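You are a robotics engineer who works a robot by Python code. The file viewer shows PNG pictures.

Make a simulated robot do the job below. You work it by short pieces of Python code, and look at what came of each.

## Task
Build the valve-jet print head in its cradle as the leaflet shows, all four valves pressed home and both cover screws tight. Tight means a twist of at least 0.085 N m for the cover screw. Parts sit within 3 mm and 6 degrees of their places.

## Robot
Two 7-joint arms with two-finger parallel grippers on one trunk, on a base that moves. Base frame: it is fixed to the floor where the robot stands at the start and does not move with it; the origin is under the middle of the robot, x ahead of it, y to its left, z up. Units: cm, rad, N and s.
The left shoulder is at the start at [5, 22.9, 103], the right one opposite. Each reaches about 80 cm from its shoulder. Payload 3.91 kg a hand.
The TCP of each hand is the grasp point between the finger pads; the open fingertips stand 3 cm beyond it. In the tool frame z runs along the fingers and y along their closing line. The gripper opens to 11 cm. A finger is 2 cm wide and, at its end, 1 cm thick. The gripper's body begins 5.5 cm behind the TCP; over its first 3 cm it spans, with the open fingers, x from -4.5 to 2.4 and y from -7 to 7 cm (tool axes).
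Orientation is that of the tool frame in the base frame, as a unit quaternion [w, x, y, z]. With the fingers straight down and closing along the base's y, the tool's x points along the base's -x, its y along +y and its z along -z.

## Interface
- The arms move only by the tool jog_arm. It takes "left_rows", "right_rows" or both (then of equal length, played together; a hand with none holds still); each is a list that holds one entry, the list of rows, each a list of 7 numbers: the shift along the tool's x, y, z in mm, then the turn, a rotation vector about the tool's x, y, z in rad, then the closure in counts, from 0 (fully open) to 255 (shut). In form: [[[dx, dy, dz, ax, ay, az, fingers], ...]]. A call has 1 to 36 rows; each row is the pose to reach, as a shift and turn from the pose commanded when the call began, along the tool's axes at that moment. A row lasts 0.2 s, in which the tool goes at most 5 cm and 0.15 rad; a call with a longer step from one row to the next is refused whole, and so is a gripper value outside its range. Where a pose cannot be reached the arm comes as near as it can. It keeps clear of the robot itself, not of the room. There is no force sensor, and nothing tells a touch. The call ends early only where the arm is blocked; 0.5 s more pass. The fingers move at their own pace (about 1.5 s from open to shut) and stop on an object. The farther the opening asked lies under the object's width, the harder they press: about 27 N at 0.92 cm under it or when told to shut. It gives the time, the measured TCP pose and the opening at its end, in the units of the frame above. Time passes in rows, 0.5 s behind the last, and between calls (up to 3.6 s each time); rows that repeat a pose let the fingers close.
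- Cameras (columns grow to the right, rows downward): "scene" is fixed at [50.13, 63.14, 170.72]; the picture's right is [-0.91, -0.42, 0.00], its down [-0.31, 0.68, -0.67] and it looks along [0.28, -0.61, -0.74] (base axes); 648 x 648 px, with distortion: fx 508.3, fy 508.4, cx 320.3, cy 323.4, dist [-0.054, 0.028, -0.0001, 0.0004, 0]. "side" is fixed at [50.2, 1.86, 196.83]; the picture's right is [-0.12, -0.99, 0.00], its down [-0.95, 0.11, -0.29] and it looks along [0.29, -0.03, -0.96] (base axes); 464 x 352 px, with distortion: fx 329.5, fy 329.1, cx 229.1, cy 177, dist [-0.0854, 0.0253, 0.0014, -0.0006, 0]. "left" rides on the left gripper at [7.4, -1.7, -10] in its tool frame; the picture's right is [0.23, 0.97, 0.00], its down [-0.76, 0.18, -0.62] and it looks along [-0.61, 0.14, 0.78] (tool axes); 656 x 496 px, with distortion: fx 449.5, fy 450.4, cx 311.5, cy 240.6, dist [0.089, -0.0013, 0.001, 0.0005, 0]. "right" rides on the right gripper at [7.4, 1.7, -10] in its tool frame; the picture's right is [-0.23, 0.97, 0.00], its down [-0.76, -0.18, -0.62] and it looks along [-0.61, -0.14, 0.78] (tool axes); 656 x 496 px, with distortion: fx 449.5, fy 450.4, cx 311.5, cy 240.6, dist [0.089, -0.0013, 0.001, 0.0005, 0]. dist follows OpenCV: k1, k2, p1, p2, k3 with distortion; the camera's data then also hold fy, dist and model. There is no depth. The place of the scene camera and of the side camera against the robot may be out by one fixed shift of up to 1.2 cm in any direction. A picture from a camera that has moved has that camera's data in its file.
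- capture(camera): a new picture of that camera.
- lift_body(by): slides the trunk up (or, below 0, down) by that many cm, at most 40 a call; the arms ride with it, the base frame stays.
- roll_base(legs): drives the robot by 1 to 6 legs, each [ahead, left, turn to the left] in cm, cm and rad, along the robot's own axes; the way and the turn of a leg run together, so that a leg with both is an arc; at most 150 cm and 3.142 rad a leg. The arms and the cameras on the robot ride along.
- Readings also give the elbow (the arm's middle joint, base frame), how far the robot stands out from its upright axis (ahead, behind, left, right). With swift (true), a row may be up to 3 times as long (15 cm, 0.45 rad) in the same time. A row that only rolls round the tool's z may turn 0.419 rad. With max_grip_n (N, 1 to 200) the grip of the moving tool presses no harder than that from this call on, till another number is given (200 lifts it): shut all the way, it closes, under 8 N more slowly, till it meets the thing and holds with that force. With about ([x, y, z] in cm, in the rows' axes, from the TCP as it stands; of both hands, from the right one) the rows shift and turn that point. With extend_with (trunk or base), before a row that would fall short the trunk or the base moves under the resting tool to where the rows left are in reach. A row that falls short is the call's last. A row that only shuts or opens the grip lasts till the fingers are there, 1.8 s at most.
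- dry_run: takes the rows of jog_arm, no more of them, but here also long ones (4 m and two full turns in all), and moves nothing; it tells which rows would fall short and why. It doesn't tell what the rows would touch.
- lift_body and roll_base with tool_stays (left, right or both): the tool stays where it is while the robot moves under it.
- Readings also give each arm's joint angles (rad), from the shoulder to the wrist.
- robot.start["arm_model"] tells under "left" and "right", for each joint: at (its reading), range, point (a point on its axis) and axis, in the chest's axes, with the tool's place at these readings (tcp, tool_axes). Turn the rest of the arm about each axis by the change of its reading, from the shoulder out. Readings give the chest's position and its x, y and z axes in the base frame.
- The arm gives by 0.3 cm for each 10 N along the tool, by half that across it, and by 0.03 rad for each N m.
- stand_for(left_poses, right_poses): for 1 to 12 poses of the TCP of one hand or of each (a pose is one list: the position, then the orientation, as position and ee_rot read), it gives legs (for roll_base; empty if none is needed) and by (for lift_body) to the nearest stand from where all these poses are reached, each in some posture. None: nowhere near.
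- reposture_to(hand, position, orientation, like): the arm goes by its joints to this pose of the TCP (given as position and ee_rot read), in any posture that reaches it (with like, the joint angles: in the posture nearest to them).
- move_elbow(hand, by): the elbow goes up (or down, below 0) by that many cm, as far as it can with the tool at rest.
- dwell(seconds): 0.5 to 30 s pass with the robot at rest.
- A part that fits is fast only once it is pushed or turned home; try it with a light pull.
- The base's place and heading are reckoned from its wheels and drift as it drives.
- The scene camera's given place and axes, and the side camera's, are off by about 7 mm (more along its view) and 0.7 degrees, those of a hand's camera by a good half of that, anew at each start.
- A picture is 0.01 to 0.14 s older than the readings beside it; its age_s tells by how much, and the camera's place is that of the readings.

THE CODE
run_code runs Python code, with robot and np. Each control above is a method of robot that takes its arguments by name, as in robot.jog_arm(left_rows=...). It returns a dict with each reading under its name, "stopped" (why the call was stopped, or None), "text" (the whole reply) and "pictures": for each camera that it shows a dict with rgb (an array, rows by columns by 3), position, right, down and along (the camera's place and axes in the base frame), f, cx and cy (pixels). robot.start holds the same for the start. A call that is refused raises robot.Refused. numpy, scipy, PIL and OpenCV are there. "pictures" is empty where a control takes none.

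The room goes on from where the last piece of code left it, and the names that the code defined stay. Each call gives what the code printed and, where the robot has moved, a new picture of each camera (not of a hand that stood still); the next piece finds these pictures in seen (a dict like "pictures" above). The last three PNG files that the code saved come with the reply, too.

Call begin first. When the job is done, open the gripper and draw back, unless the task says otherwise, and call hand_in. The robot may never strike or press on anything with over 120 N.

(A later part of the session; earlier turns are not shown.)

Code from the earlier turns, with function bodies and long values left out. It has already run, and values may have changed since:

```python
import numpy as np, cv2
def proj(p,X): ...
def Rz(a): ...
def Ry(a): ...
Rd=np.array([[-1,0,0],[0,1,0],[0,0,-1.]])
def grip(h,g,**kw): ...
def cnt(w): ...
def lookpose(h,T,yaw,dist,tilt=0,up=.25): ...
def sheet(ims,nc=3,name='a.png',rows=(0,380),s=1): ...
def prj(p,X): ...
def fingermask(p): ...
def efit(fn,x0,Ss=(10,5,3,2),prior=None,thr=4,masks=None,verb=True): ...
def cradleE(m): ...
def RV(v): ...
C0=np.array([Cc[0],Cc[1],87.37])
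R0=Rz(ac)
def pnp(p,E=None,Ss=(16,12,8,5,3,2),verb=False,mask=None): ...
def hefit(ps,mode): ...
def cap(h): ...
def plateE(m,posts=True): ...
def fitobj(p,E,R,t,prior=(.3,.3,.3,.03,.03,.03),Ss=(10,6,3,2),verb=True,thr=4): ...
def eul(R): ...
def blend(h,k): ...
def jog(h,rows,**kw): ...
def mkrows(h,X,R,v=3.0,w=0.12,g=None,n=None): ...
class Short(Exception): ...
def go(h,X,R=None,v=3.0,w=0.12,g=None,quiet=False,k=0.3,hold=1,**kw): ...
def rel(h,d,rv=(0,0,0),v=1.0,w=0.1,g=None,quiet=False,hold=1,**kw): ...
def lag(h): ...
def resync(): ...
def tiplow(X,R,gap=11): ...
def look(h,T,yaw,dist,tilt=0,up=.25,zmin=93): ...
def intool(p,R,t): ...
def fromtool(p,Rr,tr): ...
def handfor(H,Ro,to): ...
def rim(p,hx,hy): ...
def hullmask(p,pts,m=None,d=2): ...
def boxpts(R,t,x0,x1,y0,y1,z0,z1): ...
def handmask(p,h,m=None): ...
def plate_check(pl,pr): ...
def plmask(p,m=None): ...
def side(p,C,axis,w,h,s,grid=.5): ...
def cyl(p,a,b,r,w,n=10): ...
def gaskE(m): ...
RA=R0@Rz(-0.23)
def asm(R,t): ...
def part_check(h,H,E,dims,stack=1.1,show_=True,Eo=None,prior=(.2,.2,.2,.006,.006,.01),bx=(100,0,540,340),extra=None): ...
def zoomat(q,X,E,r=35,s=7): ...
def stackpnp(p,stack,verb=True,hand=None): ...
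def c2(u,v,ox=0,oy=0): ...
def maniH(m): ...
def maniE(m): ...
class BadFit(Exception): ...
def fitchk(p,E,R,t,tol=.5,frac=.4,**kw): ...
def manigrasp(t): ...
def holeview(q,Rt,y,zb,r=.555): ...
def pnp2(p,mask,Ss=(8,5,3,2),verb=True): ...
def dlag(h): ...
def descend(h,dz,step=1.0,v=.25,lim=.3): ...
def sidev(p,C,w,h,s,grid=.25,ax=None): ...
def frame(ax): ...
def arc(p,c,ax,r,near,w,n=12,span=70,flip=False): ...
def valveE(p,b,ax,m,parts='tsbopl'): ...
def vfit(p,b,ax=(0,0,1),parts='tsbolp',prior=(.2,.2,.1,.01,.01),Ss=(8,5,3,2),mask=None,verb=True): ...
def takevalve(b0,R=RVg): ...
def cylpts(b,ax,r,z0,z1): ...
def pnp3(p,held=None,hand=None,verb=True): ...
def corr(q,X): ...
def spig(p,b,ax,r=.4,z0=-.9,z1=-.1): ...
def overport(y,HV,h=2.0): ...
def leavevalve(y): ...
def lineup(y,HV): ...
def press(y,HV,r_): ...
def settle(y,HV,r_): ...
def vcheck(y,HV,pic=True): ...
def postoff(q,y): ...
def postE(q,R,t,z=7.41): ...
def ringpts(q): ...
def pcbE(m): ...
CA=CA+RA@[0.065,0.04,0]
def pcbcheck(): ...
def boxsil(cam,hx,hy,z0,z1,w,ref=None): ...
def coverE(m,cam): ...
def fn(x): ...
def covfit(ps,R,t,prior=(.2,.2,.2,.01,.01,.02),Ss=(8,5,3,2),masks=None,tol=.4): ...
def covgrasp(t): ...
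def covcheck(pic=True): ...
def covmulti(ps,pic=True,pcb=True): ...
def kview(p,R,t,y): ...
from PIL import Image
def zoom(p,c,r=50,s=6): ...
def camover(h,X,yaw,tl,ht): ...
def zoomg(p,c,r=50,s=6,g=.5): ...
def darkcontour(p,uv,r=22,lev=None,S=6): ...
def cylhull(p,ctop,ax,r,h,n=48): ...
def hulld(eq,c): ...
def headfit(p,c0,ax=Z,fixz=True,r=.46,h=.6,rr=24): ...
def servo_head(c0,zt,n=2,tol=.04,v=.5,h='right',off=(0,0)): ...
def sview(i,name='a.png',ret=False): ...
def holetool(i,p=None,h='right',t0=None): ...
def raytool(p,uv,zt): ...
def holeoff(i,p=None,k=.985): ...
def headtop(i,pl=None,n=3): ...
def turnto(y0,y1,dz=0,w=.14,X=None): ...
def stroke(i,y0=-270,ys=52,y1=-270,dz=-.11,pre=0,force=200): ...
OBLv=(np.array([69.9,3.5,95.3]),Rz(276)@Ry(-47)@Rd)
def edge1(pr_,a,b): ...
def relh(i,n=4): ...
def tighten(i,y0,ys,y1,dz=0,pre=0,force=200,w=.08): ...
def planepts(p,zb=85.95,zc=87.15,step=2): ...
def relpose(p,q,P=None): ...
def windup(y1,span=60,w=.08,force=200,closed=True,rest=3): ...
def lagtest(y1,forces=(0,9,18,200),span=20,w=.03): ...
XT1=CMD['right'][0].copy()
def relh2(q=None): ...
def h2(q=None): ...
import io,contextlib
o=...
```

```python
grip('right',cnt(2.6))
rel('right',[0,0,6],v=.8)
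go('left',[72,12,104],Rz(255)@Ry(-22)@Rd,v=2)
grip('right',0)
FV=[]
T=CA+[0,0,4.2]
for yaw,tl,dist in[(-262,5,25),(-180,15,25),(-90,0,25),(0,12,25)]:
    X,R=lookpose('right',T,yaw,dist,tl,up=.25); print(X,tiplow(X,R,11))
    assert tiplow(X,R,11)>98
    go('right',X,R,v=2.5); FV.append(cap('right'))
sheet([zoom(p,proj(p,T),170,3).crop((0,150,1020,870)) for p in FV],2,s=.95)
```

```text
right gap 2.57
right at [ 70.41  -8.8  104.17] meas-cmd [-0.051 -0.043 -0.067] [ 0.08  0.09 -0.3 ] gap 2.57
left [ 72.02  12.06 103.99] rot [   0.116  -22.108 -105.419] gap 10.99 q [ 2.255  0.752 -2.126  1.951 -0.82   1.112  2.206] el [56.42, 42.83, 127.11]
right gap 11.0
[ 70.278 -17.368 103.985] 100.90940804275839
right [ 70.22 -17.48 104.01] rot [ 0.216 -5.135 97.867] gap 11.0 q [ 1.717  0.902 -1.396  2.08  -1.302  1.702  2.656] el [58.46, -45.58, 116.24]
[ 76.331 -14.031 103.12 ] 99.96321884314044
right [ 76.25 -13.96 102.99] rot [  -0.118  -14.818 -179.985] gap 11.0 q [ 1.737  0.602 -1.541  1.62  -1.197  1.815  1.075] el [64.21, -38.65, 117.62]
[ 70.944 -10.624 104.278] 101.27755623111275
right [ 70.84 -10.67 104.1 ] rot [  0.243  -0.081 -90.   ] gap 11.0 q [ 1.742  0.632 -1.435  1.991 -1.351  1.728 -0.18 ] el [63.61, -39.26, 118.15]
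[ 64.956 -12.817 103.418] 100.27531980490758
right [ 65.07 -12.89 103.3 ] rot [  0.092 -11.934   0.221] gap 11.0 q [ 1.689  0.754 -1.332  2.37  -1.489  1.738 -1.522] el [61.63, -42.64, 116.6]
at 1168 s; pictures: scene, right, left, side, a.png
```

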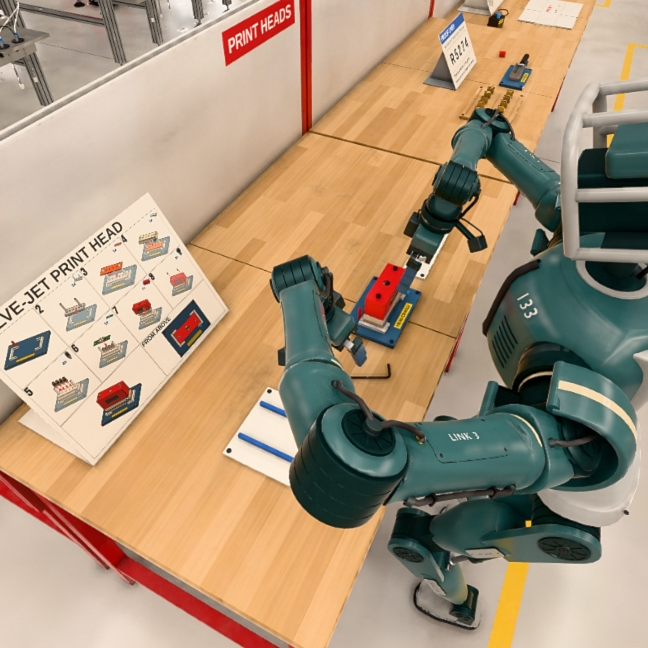

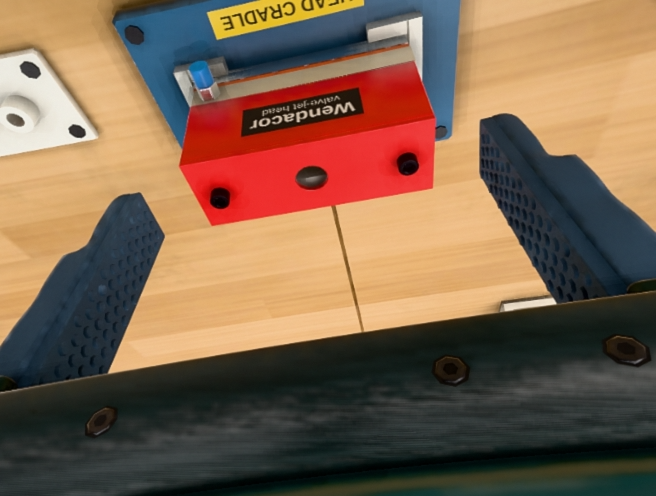

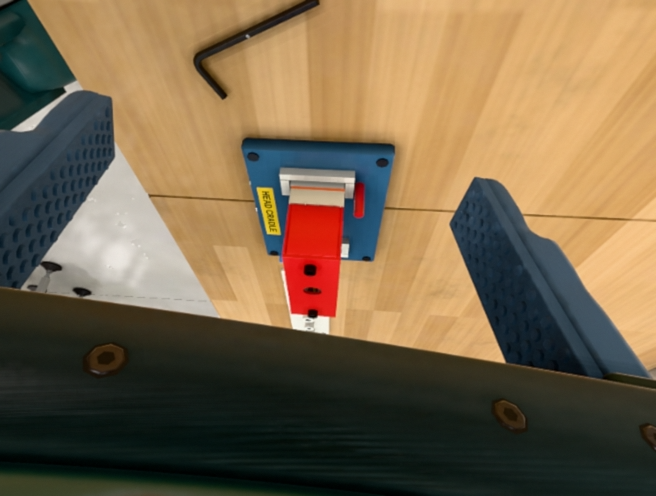

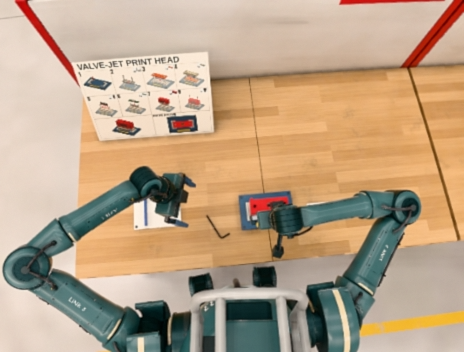

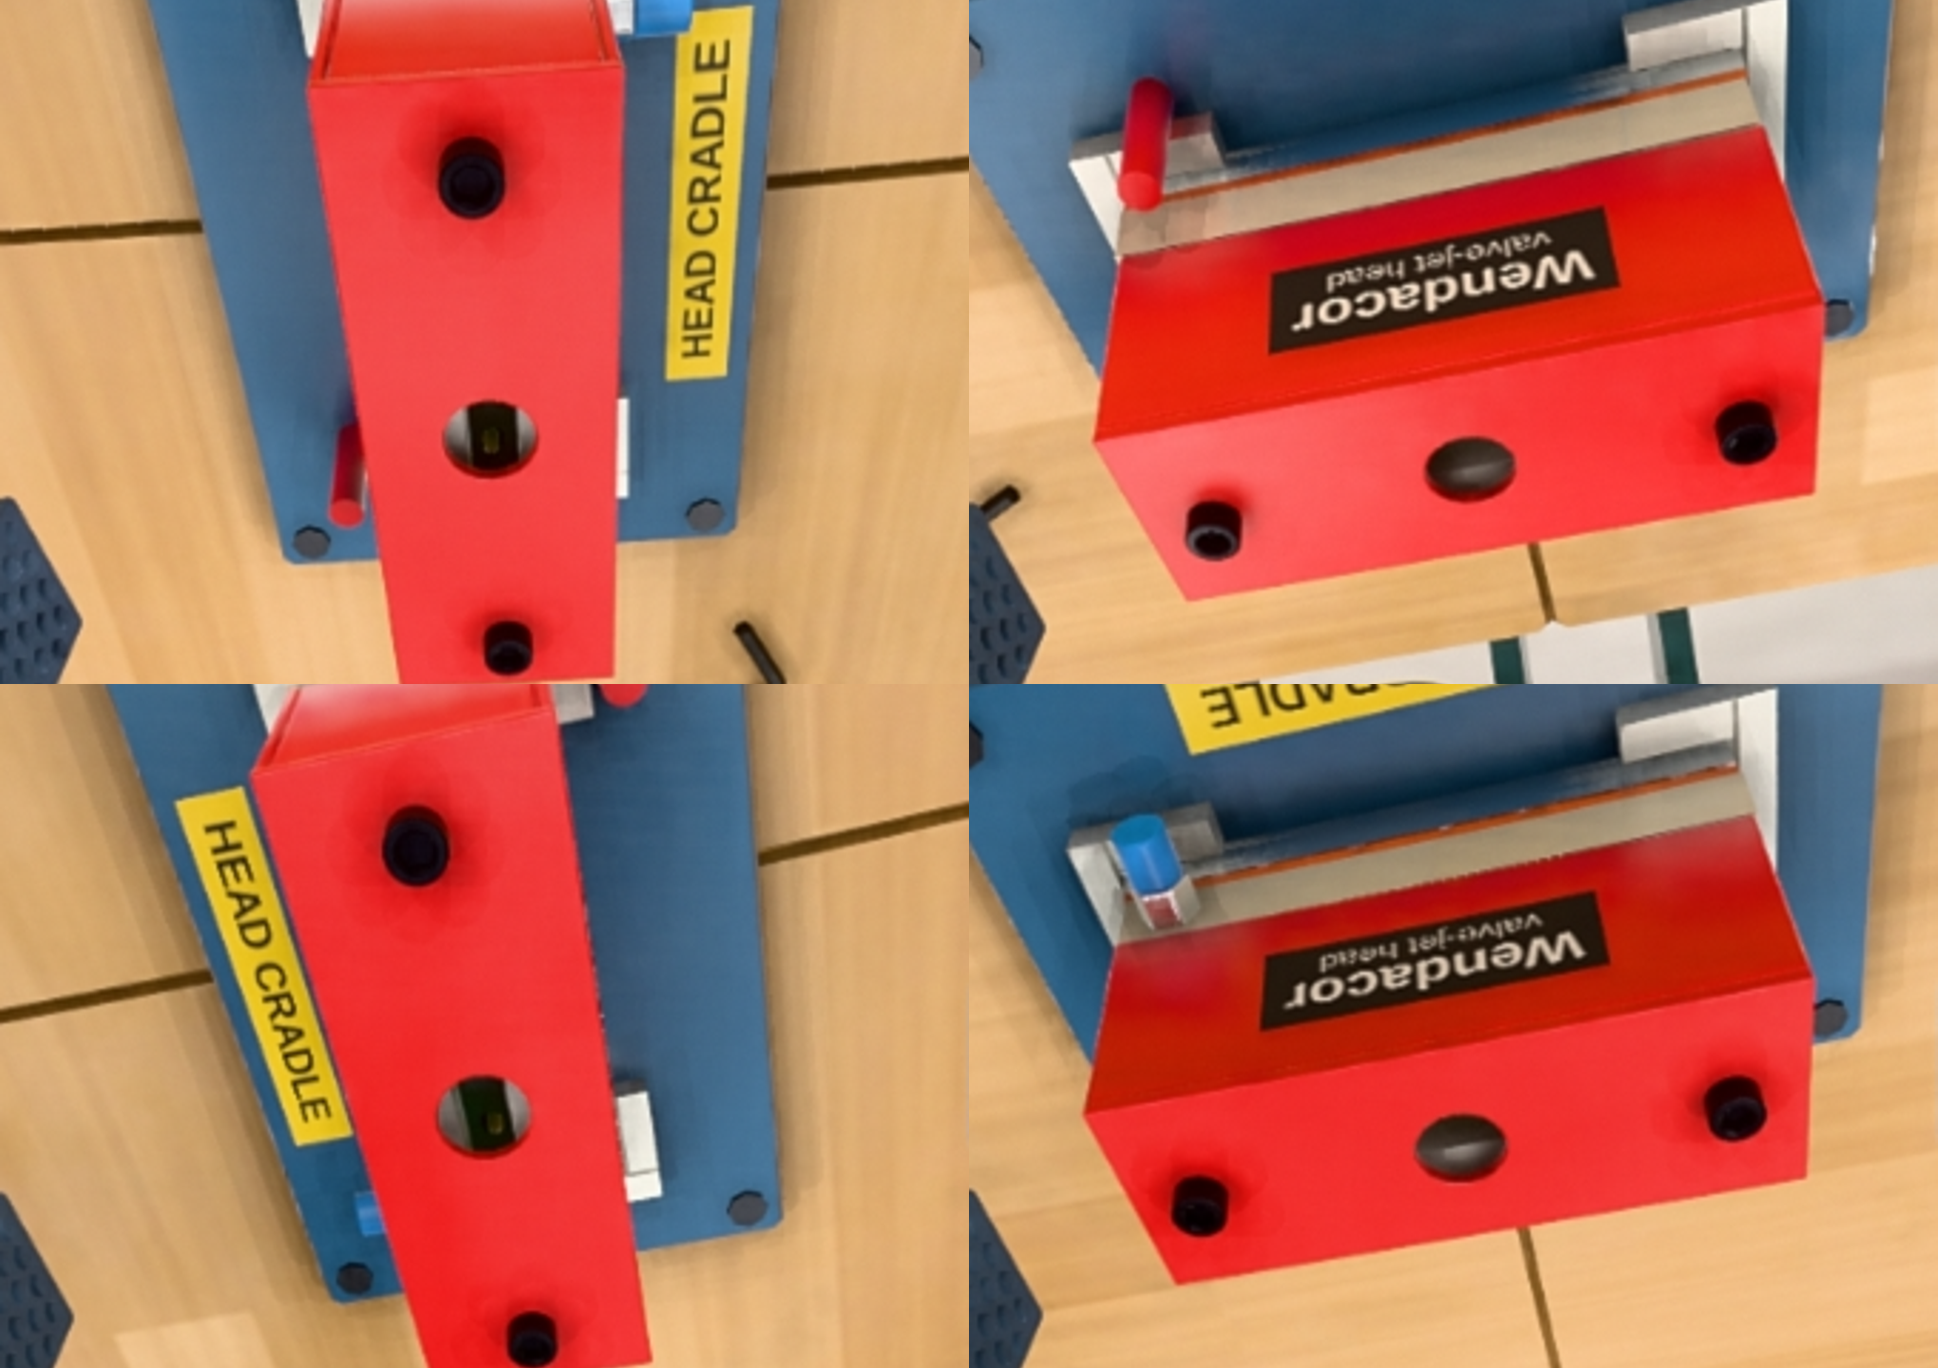

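```python
for p in FV+[cap('left')]:
    try:
        m=hullmask(p,boxpts(RA,CA,-2.4,2.4,-6.2,6.2,0,8.4)); m=hullmask(p,boxpts(RA,CA,-3.9,-2,-5.5,-4.3,1.5,2.8),m)
        m=np.maximum(m,fingermask(p)) if m.dtype!=bool else (m|fingermask(p).astype(bool))
        q=pnp2(p,m,verb=False); n=int(efit.M[0][2].sum())
        R,t=covfit(q,RA,CA+RA@[0,0,7.68],prior=(.2,.2,.2,.005,.005,.03),masks=[fingermask(p)])
        print(n,'cover top in cradle',(R0.T@(t-C0)).round(2),'deg',np.round(eul(R0.T@R),2))
    except Exception as e: print('fail',repr(e))
go('right',[66,-26,108],Rz(-60)@Rd,v=3)
X,R=lookpose('left',[106,22,98],0+180+180,33,0,up=.2)
sc=robot.capture(camera='scene')['pictures']['scene']
Image.fromarray(sc['rgb']).crop((0,180,240,480)).resize((1200,1500),Image.LANCZOS).save('a.png')
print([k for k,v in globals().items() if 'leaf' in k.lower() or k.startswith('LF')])
import os; print(sorted(f for f in os.listdir('.') if f.endswith('.png')))
```

```text
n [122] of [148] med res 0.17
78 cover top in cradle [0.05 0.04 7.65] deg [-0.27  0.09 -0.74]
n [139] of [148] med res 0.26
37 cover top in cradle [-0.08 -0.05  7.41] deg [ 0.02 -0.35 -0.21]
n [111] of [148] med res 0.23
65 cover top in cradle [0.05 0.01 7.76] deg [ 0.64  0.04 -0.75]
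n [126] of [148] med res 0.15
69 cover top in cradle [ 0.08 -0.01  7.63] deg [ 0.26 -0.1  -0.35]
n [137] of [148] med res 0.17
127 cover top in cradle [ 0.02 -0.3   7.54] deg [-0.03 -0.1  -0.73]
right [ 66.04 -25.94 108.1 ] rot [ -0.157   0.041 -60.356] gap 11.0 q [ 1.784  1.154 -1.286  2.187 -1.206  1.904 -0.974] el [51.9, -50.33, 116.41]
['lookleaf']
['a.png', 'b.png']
at 1170 s; pictures: scene, right, side, a.png
```

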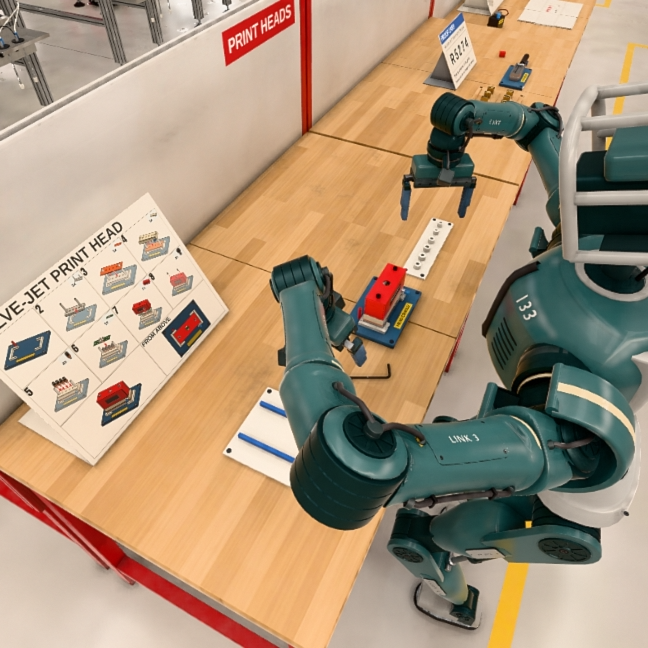

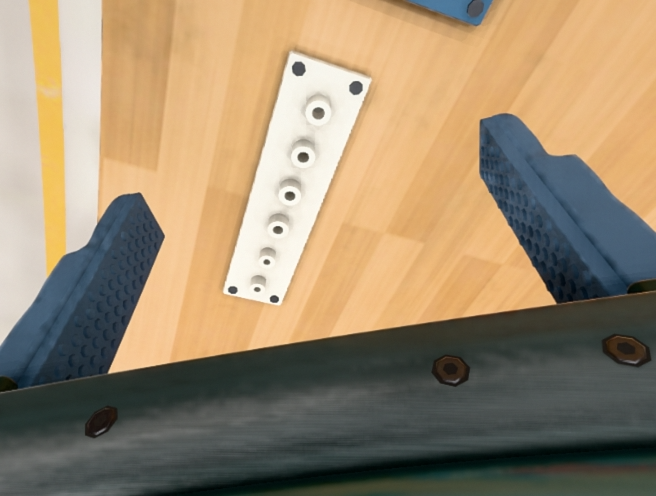

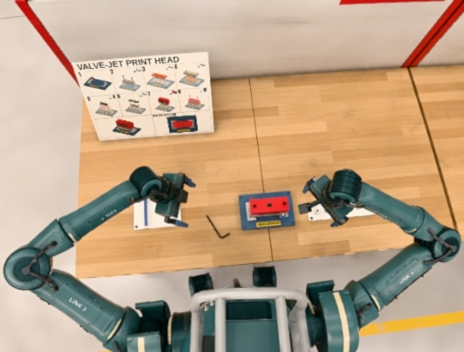

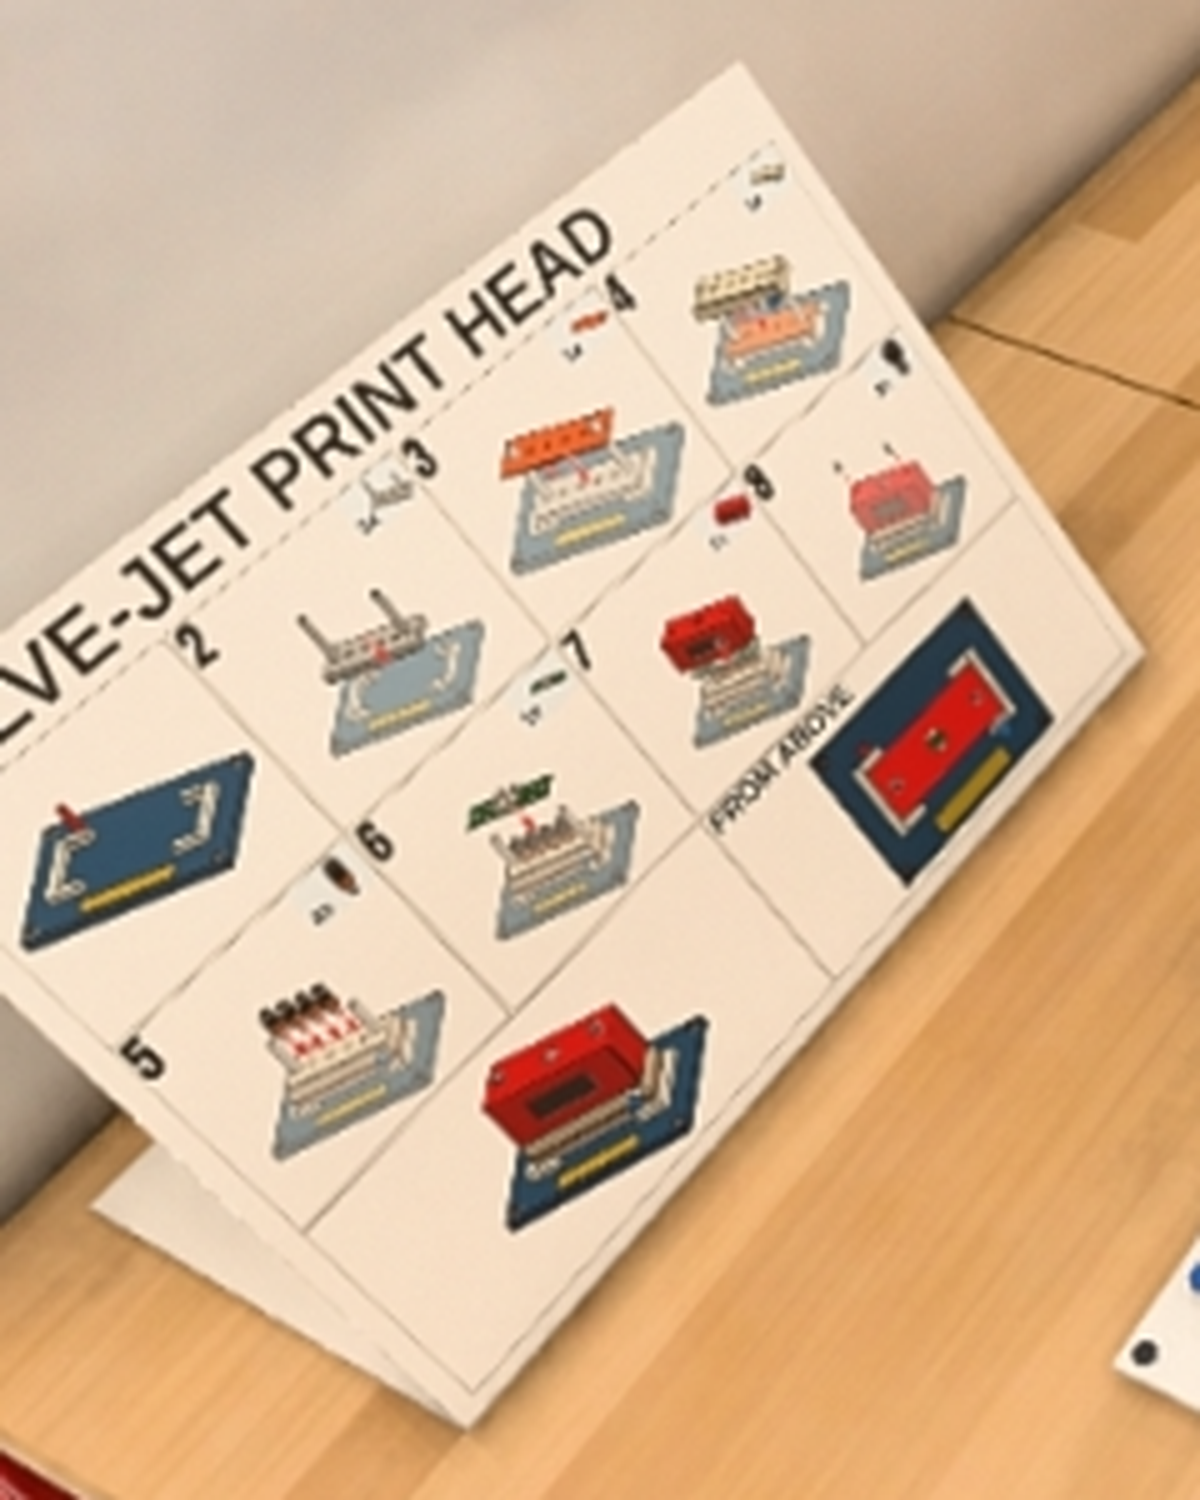

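```python
go('left',[66,20,112],Rz(240)@Rd,v=3)
go('right',[64,-34,112],Rz(-60)@Rd,v=3)
robot.dwell(seconds=2)
sc=robot.capture(camera='scene')['pictures']['scene']
Image.fromarray(sc['rgb']).crop((320,210,480,400)).resize((960,1140),Image.LANCZOS).save('a.png')
```

```text
left [ 66.03  19.91 112.05] rot [   0.057    0.099 -120.254] gap 10.99 q [ 2.592  0.85  -2.112  2.103 -0.894  1.525  2.093] el [49.61, 44.97, 130.87]
right [ 64.09 -34.02 111.95] rot [ -0.058   0.099 -60.356] gap 11.0 q [ 2.159  1.367 -1.545  2.103 -1.131  2.014 -1.244] el [44.86, -52.86, 117.59]
at 1175 s; pictures: scene, right, left, side, a.png
```

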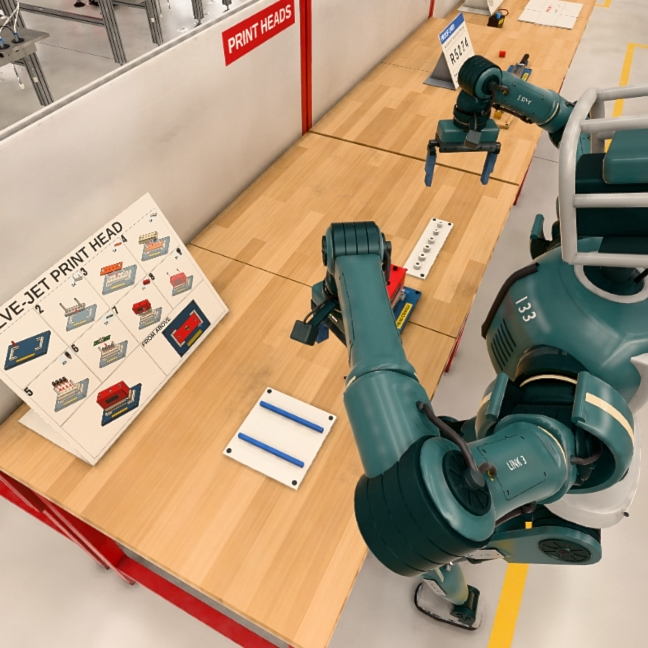

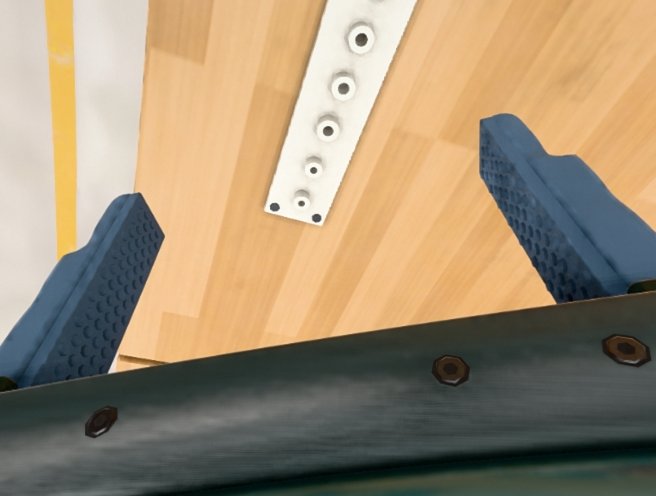

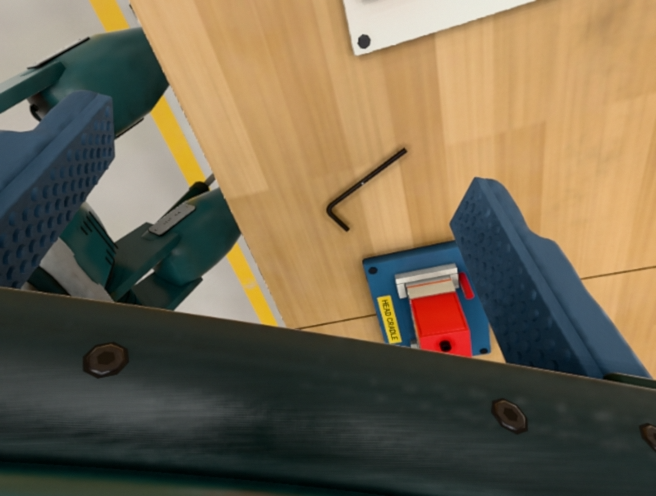

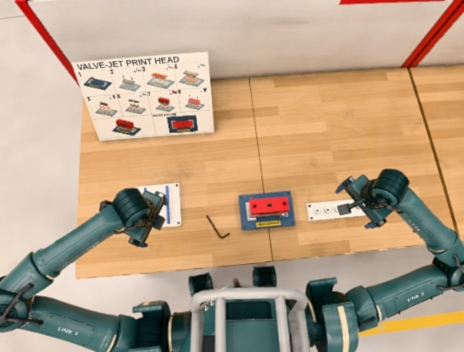

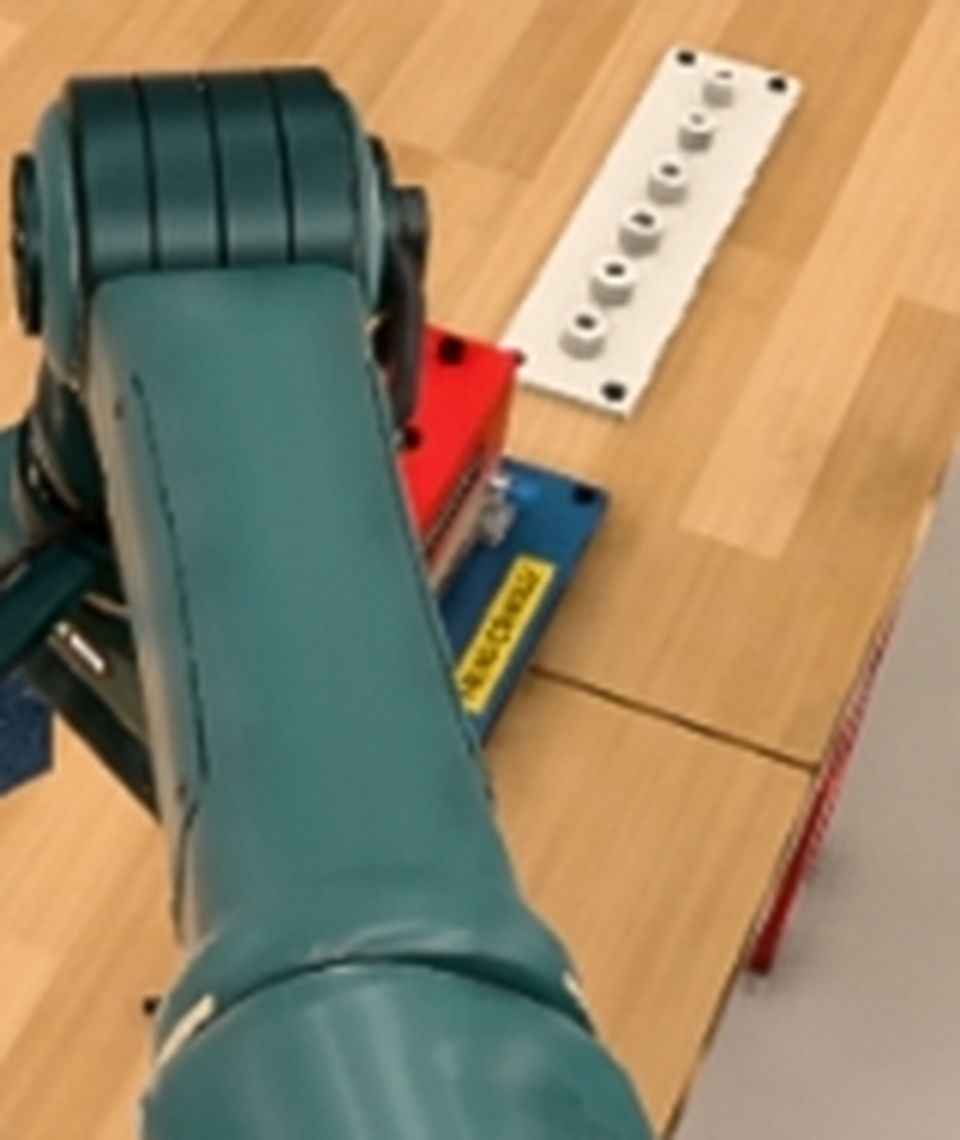

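Request:
hand_in()

```text
Handed in.
```

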